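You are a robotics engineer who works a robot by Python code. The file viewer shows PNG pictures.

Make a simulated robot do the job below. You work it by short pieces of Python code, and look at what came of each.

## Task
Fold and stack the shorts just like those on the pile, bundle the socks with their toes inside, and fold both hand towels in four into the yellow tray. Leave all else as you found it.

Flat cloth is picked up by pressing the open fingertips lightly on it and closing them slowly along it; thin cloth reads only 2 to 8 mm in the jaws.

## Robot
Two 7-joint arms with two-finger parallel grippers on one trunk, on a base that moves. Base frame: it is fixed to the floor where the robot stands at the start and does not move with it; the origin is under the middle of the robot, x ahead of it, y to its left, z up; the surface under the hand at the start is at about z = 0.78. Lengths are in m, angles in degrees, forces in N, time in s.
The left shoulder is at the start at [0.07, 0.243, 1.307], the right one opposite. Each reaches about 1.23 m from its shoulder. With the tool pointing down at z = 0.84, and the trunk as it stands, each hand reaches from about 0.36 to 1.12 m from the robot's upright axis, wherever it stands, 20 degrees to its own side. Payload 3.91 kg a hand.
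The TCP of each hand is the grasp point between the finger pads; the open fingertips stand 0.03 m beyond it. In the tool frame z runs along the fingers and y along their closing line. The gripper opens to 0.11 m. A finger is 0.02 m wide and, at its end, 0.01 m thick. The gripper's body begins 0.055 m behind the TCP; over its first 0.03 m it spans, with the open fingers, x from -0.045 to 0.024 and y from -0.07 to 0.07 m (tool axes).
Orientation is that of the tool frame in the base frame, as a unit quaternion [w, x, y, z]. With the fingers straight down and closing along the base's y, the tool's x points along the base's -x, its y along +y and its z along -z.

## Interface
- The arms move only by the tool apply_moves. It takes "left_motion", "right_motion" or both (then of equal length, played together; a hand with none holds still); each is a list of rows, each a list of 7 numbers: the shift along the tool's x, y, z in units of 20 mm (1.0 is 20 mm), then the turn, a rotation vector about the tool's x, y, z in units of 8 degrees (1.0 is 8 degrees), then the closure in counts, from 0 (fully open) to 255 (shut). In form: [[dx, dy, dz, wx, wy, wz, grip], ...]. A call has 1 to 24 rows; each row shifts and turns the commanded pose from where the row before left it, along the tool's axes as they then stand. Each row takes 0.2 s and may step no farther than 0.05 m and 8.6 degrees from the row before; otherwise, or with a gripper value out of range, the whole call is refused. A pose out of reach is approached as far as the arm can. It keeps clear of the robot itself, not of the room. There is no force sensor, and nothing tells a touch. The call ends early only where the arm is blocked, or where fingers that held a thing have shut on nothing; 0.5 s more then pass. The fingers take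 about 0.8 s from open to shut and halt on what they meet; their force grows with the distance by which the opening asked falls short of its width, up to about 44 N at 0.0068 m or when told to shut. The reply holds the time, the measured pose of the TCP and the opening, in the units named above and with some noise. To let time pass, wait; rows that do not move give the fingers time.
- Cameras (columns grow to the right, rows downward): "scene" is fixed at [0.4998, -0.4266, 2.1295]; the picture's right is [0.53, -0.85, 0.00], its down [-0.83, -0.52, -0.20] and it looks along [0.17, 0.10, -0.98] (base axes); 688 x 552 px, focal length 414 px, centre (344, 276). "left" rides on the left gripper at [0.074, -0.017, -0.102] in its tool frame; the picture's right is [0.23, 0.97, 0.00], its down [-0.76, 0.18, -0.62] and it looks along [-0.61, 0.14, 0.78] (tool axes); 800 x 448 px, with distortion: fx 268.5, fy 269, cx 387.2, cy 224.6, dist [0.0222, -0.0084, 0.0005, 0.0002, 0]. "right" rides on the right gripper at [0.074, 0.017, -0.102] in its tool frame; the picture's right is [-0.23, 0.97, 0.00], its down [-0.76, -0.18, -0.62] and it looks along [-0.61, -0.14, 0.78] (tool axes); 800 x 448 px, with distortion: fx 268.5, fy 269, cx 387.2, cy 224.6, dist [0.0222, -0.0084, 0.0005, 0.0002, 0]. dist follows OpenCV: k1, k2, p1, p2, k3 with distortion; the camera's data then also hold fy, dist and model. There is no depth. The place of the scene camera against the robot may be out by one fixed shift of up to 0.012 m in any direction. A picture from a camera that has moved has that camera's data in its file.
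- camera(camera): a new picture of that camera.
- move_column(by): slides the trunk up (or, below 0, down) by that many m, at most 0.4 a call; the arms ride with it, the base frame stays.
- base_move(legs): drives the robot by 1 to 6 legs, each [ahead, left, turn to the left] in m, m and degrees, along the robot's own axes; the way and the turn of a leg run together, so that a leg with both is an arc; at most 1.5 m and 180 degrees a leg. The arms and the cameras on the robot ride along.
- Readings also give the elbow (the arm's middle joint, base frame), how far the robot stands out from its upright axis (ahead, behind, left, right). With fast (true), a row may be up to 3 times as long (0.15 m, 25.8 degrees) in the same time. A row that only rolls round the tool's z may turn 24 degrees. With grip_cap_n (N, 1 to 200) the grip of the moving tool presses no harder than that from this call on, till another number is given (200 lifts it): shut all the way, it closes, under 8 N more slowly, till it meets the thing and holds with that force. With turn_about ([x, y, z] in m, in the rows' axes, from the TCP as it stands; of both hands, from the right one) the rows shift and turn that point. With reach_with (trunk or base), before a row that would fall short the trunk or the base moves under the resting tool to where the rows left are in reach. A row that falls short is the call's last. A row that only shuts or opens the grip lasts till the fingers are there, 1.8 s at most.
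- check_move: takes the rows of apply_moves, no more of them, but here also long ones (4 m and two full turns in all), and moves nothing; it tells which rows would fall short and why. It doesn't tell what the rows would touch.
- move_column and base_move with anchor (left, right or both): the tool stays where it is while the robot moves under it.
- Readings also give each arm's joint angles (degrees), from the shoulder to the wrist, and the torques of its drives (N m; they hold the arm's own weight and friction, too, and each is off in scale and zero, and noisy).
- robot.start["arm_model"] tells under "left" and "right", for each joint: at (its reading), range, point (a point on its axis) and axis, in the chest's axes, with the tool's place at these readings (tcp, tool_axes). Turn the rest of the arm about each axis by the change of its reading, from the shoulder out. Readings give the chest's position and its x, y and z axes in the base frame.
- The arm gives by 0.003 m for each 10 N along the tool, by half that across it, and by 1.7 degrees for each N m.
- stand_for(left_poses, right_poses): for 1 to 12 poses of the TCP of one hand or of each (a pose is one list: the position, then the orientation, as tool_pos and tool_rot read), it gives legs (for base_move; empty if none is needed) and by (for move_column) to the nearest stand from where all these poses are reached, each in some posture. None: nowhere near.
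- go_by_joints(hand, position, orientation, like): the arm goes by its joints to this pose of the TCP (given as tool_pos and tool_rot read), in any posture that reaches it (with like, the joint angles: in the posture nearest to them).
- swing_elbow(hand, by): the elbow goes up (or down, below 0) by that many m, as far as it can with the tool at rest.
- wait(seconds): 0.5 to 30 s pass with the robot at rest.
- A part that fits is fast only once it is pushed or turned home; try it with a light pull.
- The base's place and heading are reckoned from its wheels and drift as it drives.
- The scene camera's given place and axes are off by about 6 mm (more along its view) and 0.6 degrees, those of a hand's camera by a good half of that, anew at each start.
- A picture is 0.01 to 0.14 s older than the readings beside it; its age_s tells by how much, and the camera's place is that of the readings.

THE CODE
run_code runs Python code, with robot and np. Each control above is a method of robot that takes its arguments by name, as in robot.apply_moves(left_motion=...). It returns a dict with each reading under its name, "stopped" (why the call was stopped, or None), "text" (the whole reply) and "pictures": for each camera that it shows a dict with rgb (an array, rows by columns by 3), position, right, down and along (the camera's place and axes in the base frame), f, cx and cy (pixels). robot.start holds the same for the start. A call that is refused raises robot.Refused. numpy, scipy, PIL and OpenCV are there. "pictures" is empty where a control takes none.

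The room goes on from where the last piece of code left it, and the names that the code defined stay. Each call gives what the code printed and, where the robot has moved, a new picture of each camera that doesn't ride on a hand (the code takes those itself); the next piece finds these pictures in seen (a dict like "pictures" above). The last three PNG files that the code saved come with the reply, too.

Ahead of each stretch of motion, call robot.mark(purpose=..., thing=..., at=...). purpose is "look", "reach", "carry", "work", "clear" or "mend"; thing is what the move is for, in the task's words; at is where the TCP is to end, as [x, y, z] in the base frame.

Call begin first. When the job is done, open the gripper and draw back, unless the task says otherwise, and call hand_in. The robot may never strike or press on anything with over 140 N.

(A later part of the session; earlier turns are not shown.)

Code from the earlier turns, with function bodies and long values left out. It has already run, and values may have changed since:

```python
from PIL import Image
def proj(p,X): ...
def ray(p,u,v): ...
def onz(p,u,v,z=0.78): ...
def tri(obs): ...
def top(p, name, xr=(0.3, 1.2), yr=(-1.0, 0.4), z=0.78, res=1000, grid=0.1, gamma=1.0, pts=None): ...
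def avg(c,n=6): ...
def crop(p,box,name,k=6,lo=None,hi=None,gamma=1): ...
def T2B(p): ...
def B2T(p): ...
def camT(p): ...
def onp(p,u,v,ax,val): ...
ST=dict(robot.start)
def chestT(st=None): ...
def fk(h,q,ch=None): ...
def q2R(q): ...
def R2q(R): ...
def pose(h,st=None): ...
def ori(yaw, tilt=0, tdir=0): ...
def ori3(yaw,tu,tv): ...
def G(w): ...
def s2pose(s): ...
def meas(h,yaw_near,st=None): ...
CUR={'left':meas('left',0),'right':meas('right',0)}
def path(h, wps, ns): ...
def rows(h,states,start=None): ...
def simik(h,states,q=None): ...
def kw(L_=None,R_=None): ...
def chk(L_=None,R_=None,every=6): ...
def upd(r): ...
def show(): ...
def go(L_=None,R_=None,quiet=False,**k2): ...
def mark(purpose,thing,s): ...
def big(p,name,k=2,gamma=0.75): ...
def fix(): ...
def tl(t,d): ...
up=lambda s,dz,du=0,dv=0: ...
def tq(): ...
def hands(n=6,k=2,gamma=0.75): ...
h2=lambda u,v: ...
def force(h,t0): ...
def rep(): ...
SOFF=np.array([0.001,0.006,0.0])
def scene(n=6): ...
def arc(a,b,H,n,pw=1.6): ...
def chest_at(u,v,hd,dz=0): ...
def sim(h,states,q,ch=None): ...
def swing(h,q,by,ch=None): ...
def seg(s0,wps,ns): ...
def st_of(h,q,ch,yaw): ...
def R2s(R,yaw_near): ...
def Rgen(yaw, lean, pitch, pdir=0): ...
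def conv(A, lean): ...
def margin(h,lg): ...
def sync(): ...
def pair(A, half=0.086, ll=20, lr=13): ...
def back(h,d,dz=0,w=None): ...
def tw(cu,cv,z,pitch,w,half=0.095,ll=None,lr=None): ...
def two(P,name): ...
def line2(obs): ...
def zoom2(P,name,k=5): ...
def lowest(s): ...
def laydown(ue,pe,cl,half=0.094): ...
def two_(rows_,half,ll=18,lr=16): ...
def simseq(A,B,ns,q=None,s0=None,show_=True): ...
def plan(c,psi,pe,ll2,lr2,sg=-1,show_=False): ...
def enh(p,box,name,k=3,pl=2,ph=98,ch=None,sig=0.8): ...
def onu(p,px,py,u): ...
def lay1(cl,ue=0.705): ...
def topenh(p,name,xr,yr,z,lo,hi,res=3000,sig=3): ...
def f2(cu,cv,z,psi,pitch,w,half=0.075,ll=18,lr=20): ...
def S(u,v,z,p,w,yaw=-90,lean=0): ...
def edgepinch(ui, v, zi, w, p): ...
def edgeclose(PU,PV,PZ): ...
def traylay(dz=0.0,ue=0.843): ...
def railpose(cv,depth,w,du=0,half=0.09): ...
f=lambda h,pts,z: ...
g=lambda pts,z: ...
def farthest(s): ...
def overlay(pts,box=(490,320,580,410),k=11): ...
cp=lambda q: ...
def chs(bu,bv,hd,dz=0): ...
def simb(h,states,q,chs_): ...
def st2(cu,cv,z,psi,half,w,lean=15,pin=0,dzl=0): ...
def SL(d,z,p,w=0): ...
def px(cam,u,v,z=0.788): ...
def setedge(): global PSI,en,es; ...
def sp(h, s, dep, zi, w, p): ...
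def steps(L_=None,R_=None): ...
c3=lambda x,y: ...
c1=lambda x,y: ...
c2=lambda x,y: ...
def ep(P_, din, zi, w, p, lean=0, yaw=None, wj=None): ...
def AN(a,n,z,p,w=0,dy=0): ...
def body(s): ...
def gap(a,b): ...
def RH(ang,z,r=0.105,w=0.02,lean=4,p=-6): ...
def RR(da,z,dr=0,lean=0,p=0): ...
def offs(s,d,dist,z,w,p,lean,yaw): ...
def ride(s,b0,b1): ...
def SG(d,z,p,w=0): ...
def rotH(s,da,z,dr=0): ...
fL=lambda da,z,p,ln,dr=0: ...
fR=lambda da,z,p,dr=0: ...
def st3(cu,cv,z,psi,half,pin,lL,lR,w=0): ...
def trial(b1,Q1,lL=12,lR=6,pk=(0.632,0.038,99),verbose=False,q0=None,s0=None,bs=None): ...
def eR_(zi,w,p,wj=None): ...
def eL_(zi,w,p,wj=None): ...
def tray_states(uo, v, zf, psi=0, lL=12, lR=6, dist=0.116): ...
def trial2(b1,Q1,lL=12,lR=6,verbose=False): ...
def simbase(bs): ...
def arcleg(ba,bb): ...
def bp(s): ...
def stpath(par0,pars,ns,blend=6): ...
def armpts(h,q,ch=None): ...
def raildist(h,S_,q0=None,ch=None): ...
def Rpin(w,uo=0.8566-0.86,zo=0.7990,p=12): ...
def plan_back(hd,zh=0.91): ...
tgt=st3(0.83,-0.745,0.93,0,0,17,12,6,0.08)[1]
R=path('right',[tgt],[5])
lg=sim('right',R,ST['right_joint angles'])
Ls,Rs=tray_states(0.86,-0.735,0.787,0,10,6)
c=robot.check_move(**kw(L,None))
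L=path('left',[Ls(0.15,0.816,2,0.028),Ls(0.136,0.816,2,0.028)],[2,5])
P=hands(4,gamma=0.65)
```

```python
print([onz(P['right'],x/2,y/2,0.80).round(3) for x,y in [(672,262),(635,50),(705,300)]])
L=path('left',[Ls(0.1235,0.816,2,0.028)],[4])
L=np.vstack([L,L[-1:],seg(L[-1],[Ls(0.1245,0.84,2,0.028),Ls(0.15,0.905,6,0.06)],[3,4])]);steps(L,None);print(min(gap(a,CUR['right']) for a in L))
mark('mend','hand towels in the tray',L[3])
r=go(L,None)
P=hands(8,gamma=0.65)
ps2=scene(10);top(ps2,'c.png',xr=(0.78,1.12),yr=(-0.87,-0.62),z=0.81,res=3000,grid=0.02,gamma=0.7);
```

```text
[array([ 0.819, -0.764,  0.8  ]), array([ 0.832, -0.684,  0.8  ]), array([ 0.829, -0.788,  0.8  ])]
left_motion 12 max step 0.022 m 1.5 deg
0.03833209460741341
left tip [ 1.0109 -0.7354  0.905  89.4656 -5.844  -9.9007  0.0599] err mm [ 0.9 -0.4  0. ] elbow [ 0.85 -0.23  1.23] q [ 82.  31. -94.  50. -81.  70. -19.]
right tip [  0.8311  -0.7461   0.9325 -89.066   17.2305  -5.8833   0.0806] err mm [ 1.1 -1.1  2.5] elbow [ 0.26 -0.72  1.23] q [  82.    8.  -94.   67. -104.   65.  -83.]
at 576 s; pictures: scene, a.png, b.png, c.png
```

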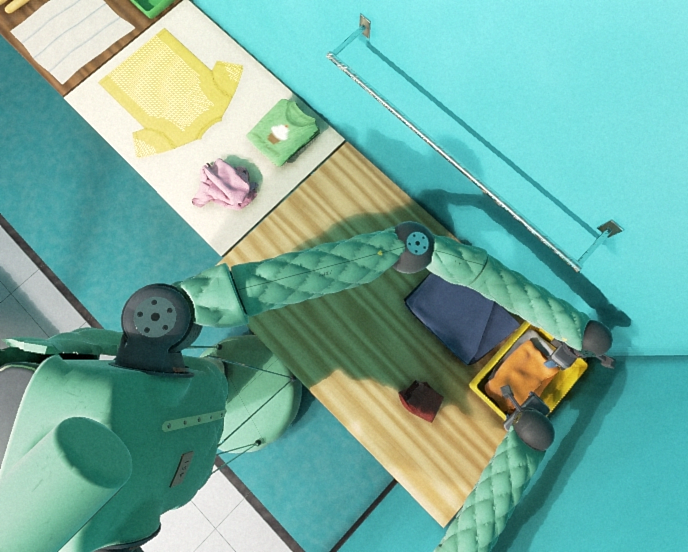

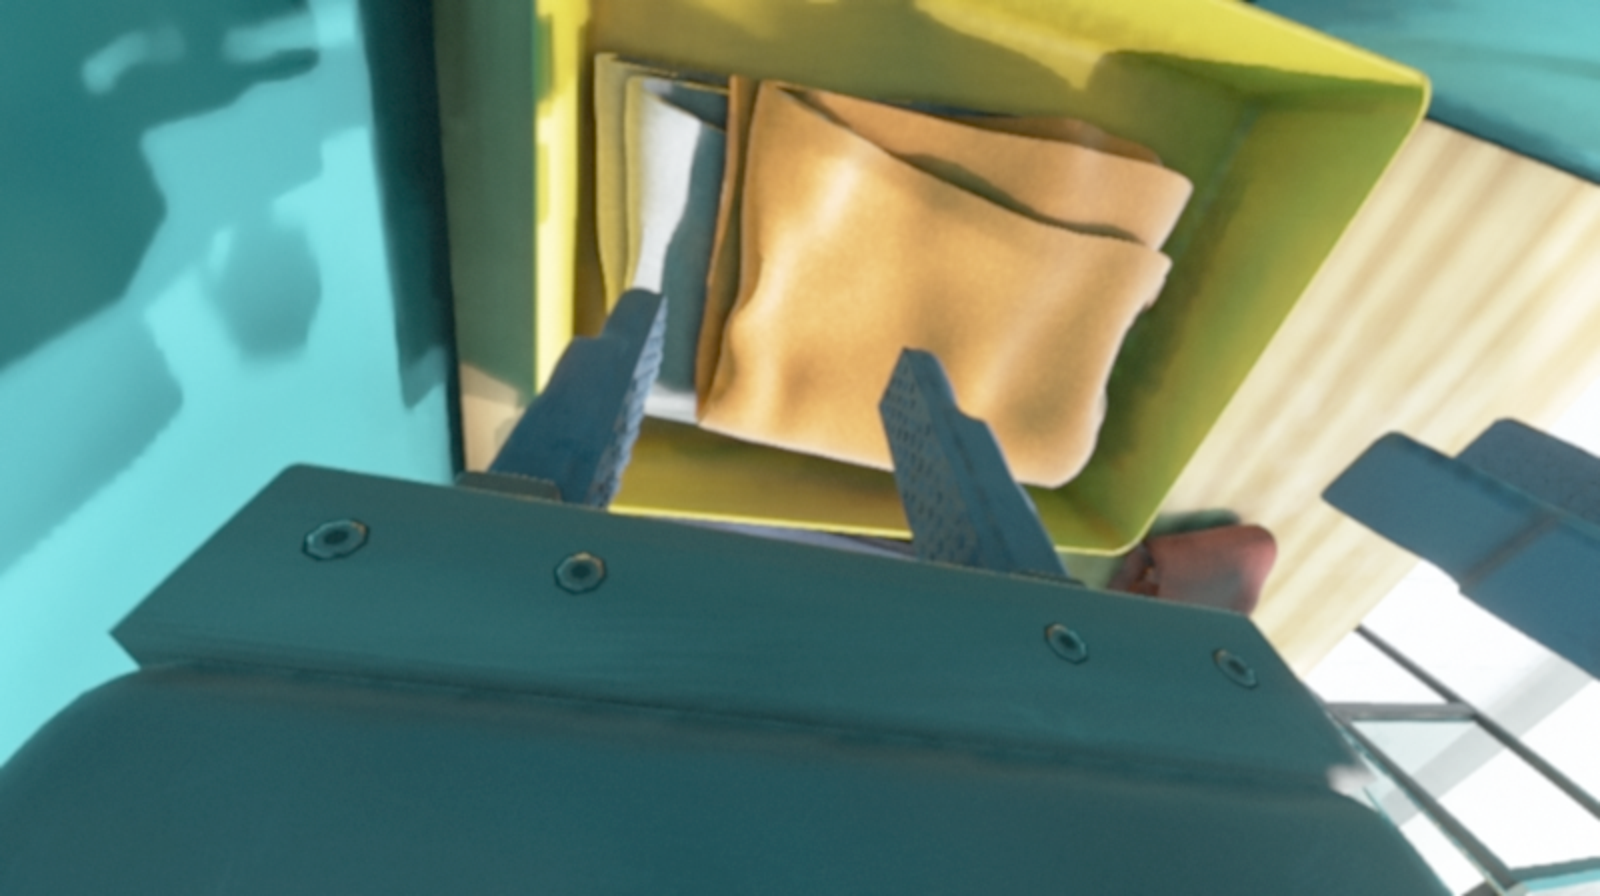

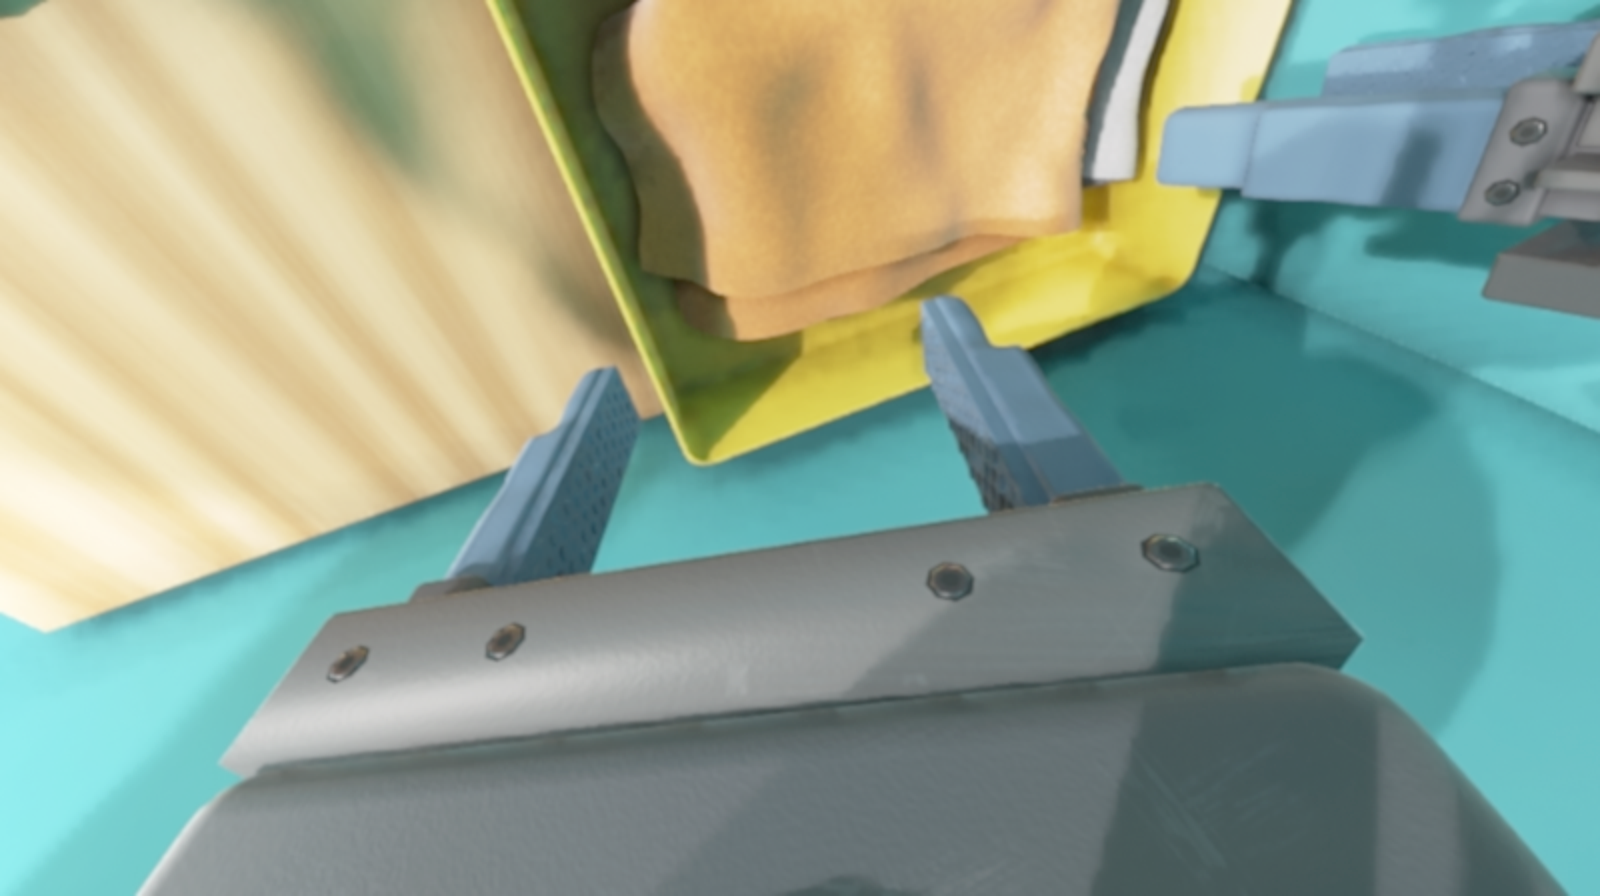

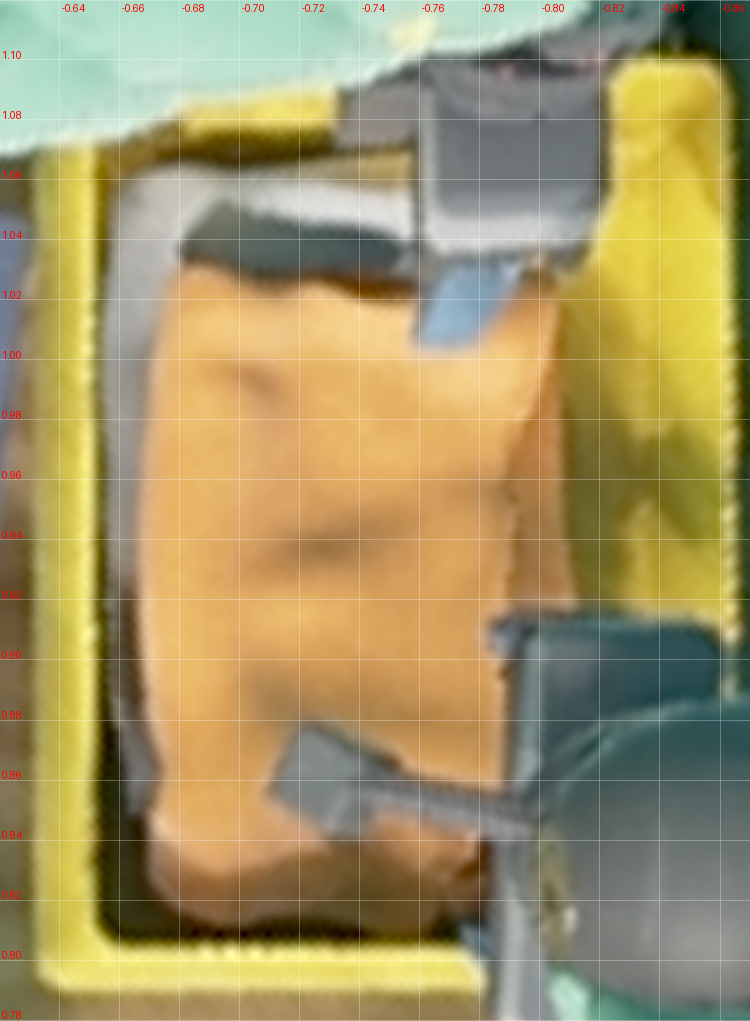

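```python
v1=st3(0.90,-0.60,0.965,10,0.09,12,10,5,0.085);v2=st3(0.74,-0.17,0.99,55,0.12,8,3,2,0.11)
L=path('left',[v1[0],v2[0]],[6,13]);R=path('right',[v1[1],v2[1]],[6,13]);steps(L,R)
ok=True
for h,S_ in(('left',L),('right',R)):
    lg=sim(h,S_,ST[h+'_joint angles']);print(h,margin(h,lg),lg[-1][0].round(),lg[-1][1].round(2))
    if h=='right': ok=min(l[1][1] for l in lg)>-0.73
print(min(gap(a,b) for a,b in zip(L,R)),max(body(a)[:,0].max() for a in L),raildist('left',L)[:,:3].min(0))
c=robot.check_move(**kw(L,R));print(c['text'][:300],ok)
```

```text
left_motion 19 max step 0.053 m 4.9 deg
right_motion 19 max step 0.033 m 4.6 deg
left margin [ 84.  37.  48.   6.  68.  44. 125.] elbow zmin 1.23 vmin -0.21 err 0.000 maxdq 7 [ 84. 110. -99. 138. -96.  71.  47.] [0.72 0.44 1.31]
right margin [84. 22. 50. 35. 61. 38. 83.] elbow zmin 1.22 vmin -0.72 err 0.000 maxdq 2 [ 86.  -1. -97. 109. -99.  77. -89.] [ 0.34 -0.68  1.26]
0.06799577778008334 1.0950229991147775 [0.1254 0.1236 0.1541]
every row is in reach True
at 576 s; pictures: scene
```

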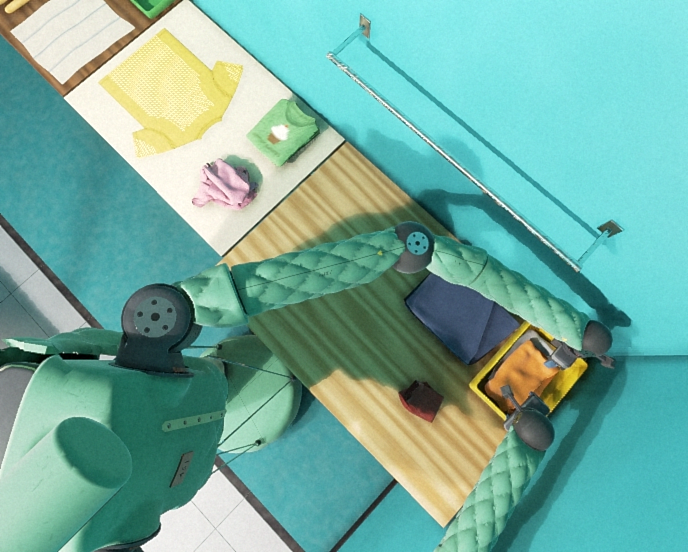

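```python
v1=st3(0.90,-0.60,0.955,10,0.09,12,10,5,0.085);v2=st3(0.775,-0.17,0.97,55,0.11,8,3,2,0.11)
L=path('left',[v1[0],v2[0]],[6,15]);R=path('right',[v1[1],v2[1]],[6,15]);steps(L,R)
for h,S_ in(('left',L),('right',R)):
    lg=sim(h,S_,ST[h+'_joint angles']);print(h,margin(h,lg))
print(raildist('left',L)[:,:3].min(0))
c=robot.check_move(**kw(L,R));print(c['text'][:200])
if 'every row' in c['text']:
    mark('clear','hand towels in the tray',L[-1])
    r=go(L,R)
    ps2=scene(12)
    top(ps2,'a.png',xr=(0.55,1.15),yr=(-0.89,-0.25),z=0.82,res=2000,grid=0.05,gamma=0.7);
    s0_=robot.start['pictures']['scene']['rgb']
    Image.fromarray(np.hstack([s0_,ps2['rgb']])).resize((2064,828),Image.BICUBIC).save('b.png')
```

```text
left_motion 21 max step 0.042 m 4.2 deg
right_motion 21 max step 0.026 m 3.9 deg
left margin [ 85.  40.  48.  11.  67.  44. 127.] elbow zmin 1.23 vmin -0.21 err 0.000 maxdq 5
right margin [85. 19. 49. 41. 61. 39. 80.] elbow zmin 1.22 vmin -0.72 err 0.000 maxdq 2
[0.1282 0.1282 0.1679]
every row is in reach
left tip [  0.8384  -0.0788   0.9715 144.6716  -2.0587  -7.7727   0.1078] err mm [0.3 1.  1.5] elbow [0.73 0.43 1.31] q [ 83. 107. -99. 133. -97.  70.  45.]
right tip [  0.712   -0.26     0.9702 -34.8154   6.3409   4.8123   0.11  ] err mm [0.1 0.2 0.2] elbow [ 0.35 -0.65  1.25] q [  85.   -4.  -98.  103. -100.   76.  -91.]
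at 581 s; pictures: scene, a.png
```

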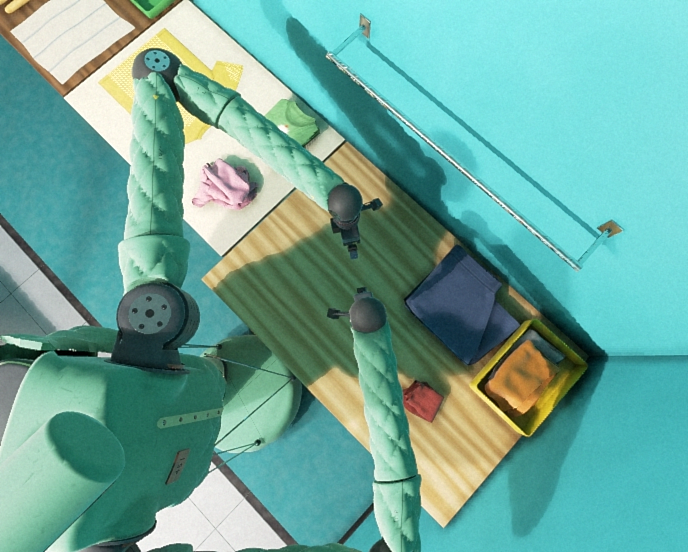

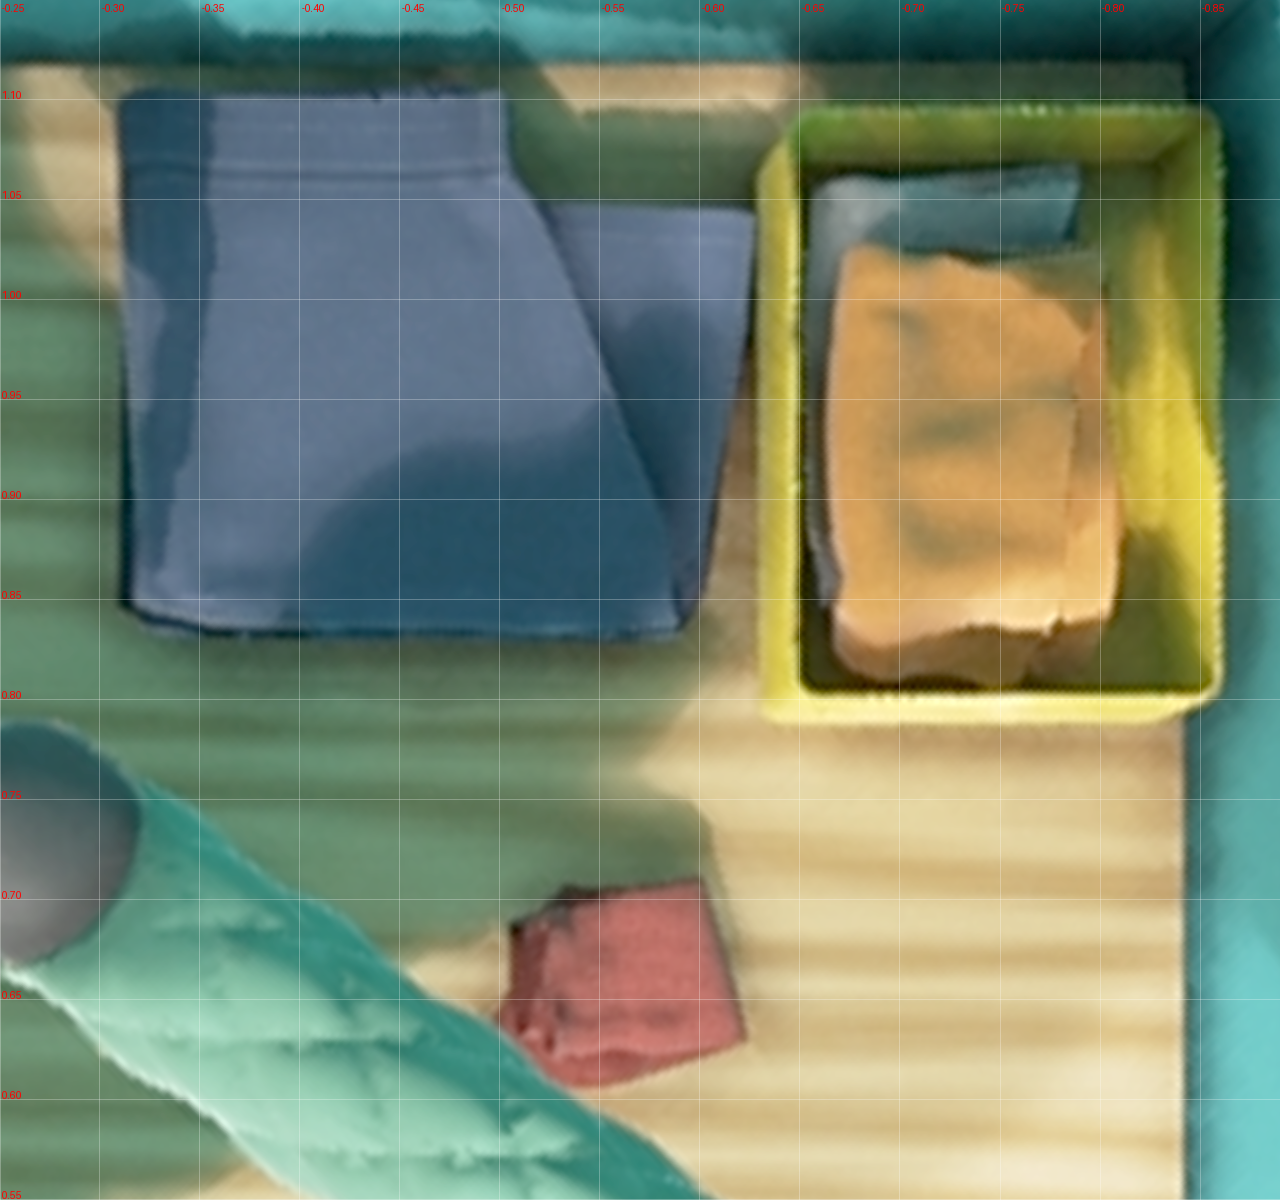

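```python
p0=camT(robot.start['pictures']['scene']);p0['position']=p0['position']+SOFF
top(p0,'a.png',xr=(0.4,1.16),yr=(-0.9,0.95),z=0.80,res=700,grid=0.1,gamma=0.75);
top(ps2,'b.png',xr=(0.4,1.16),yr=(-0.9,0.95),z=0.80,res=700,grid=0.1,gamma=0.75);
A=top(p0,None,xr=(0.77,1.14),yr=(-0.88,-0.27),z=0.82,res=1500,grid=0,gamma=0.7);B=top(ps2,None,xr=(0.77,1.14),yr=(-0.88,-0.27),z=0.82,res=1500,grid=0,gamma=0.7)
Image.fromarray(np.vstack([A,B])).save('c.png')
```

```text
at 581 s; pictures: a.png, b.png, c.png
```

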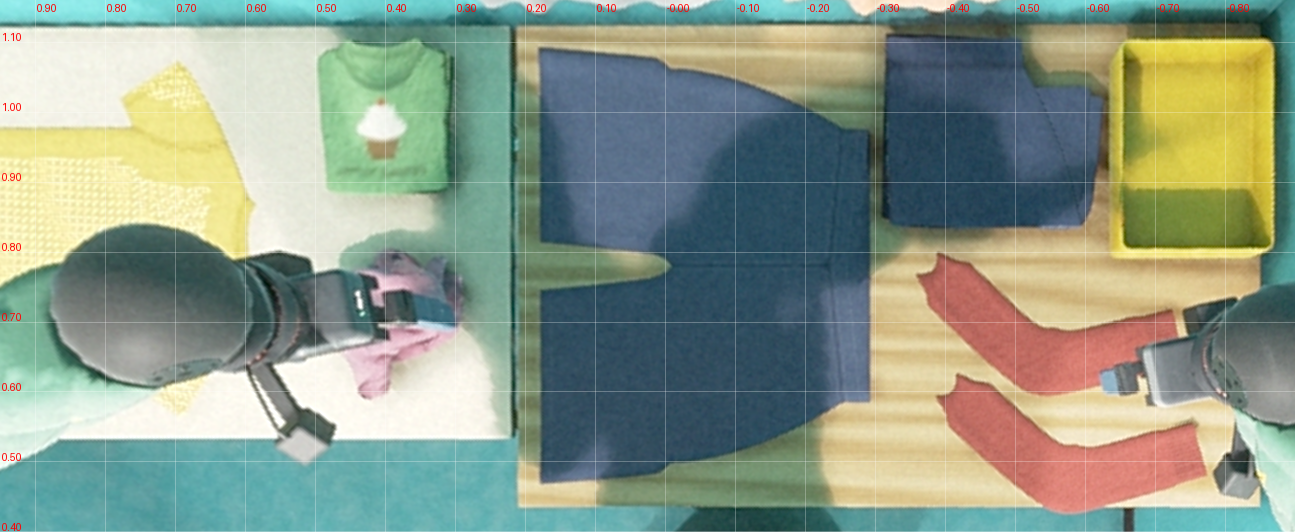

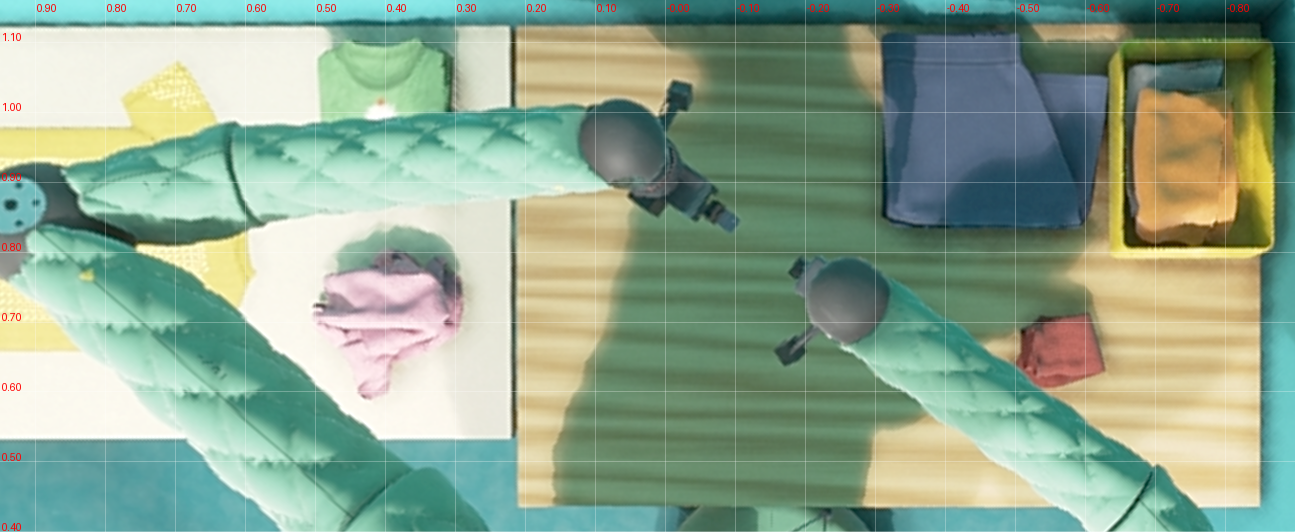

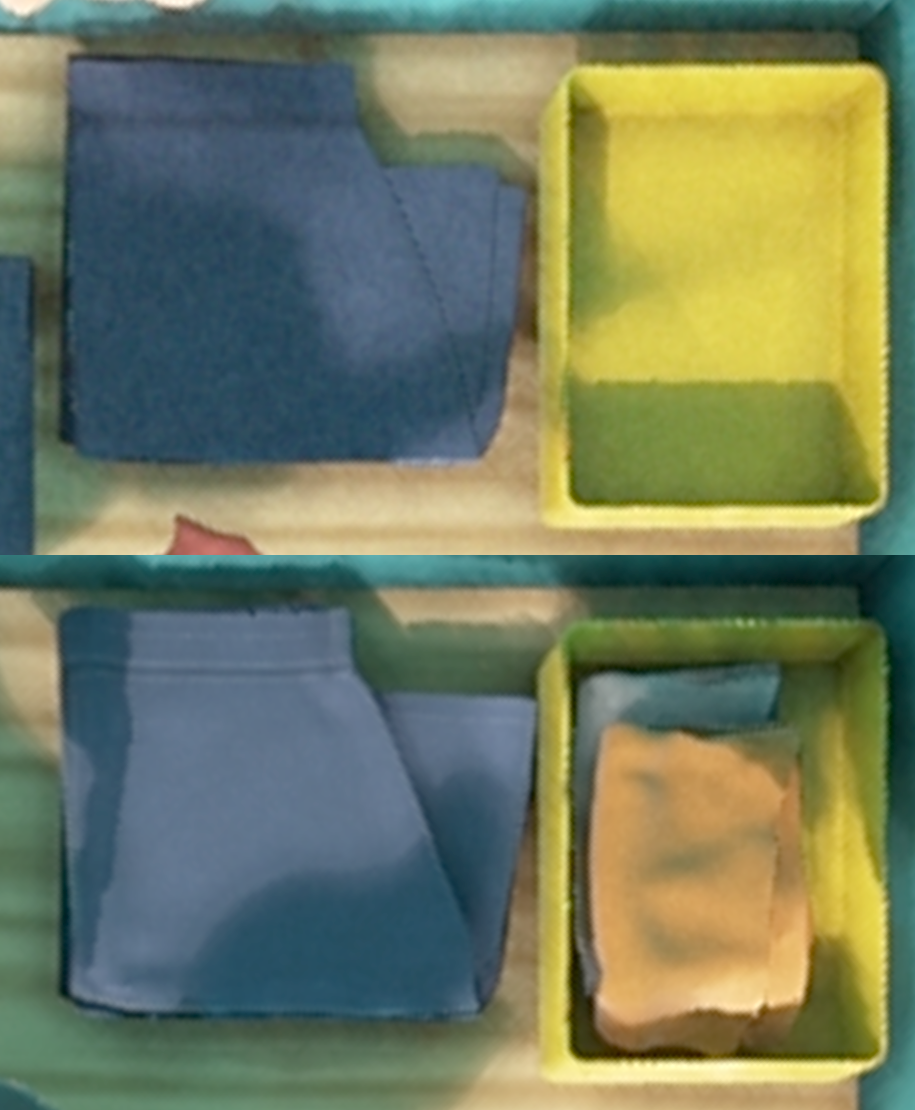

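Request:
hand_in()

```text
Handed in.
```

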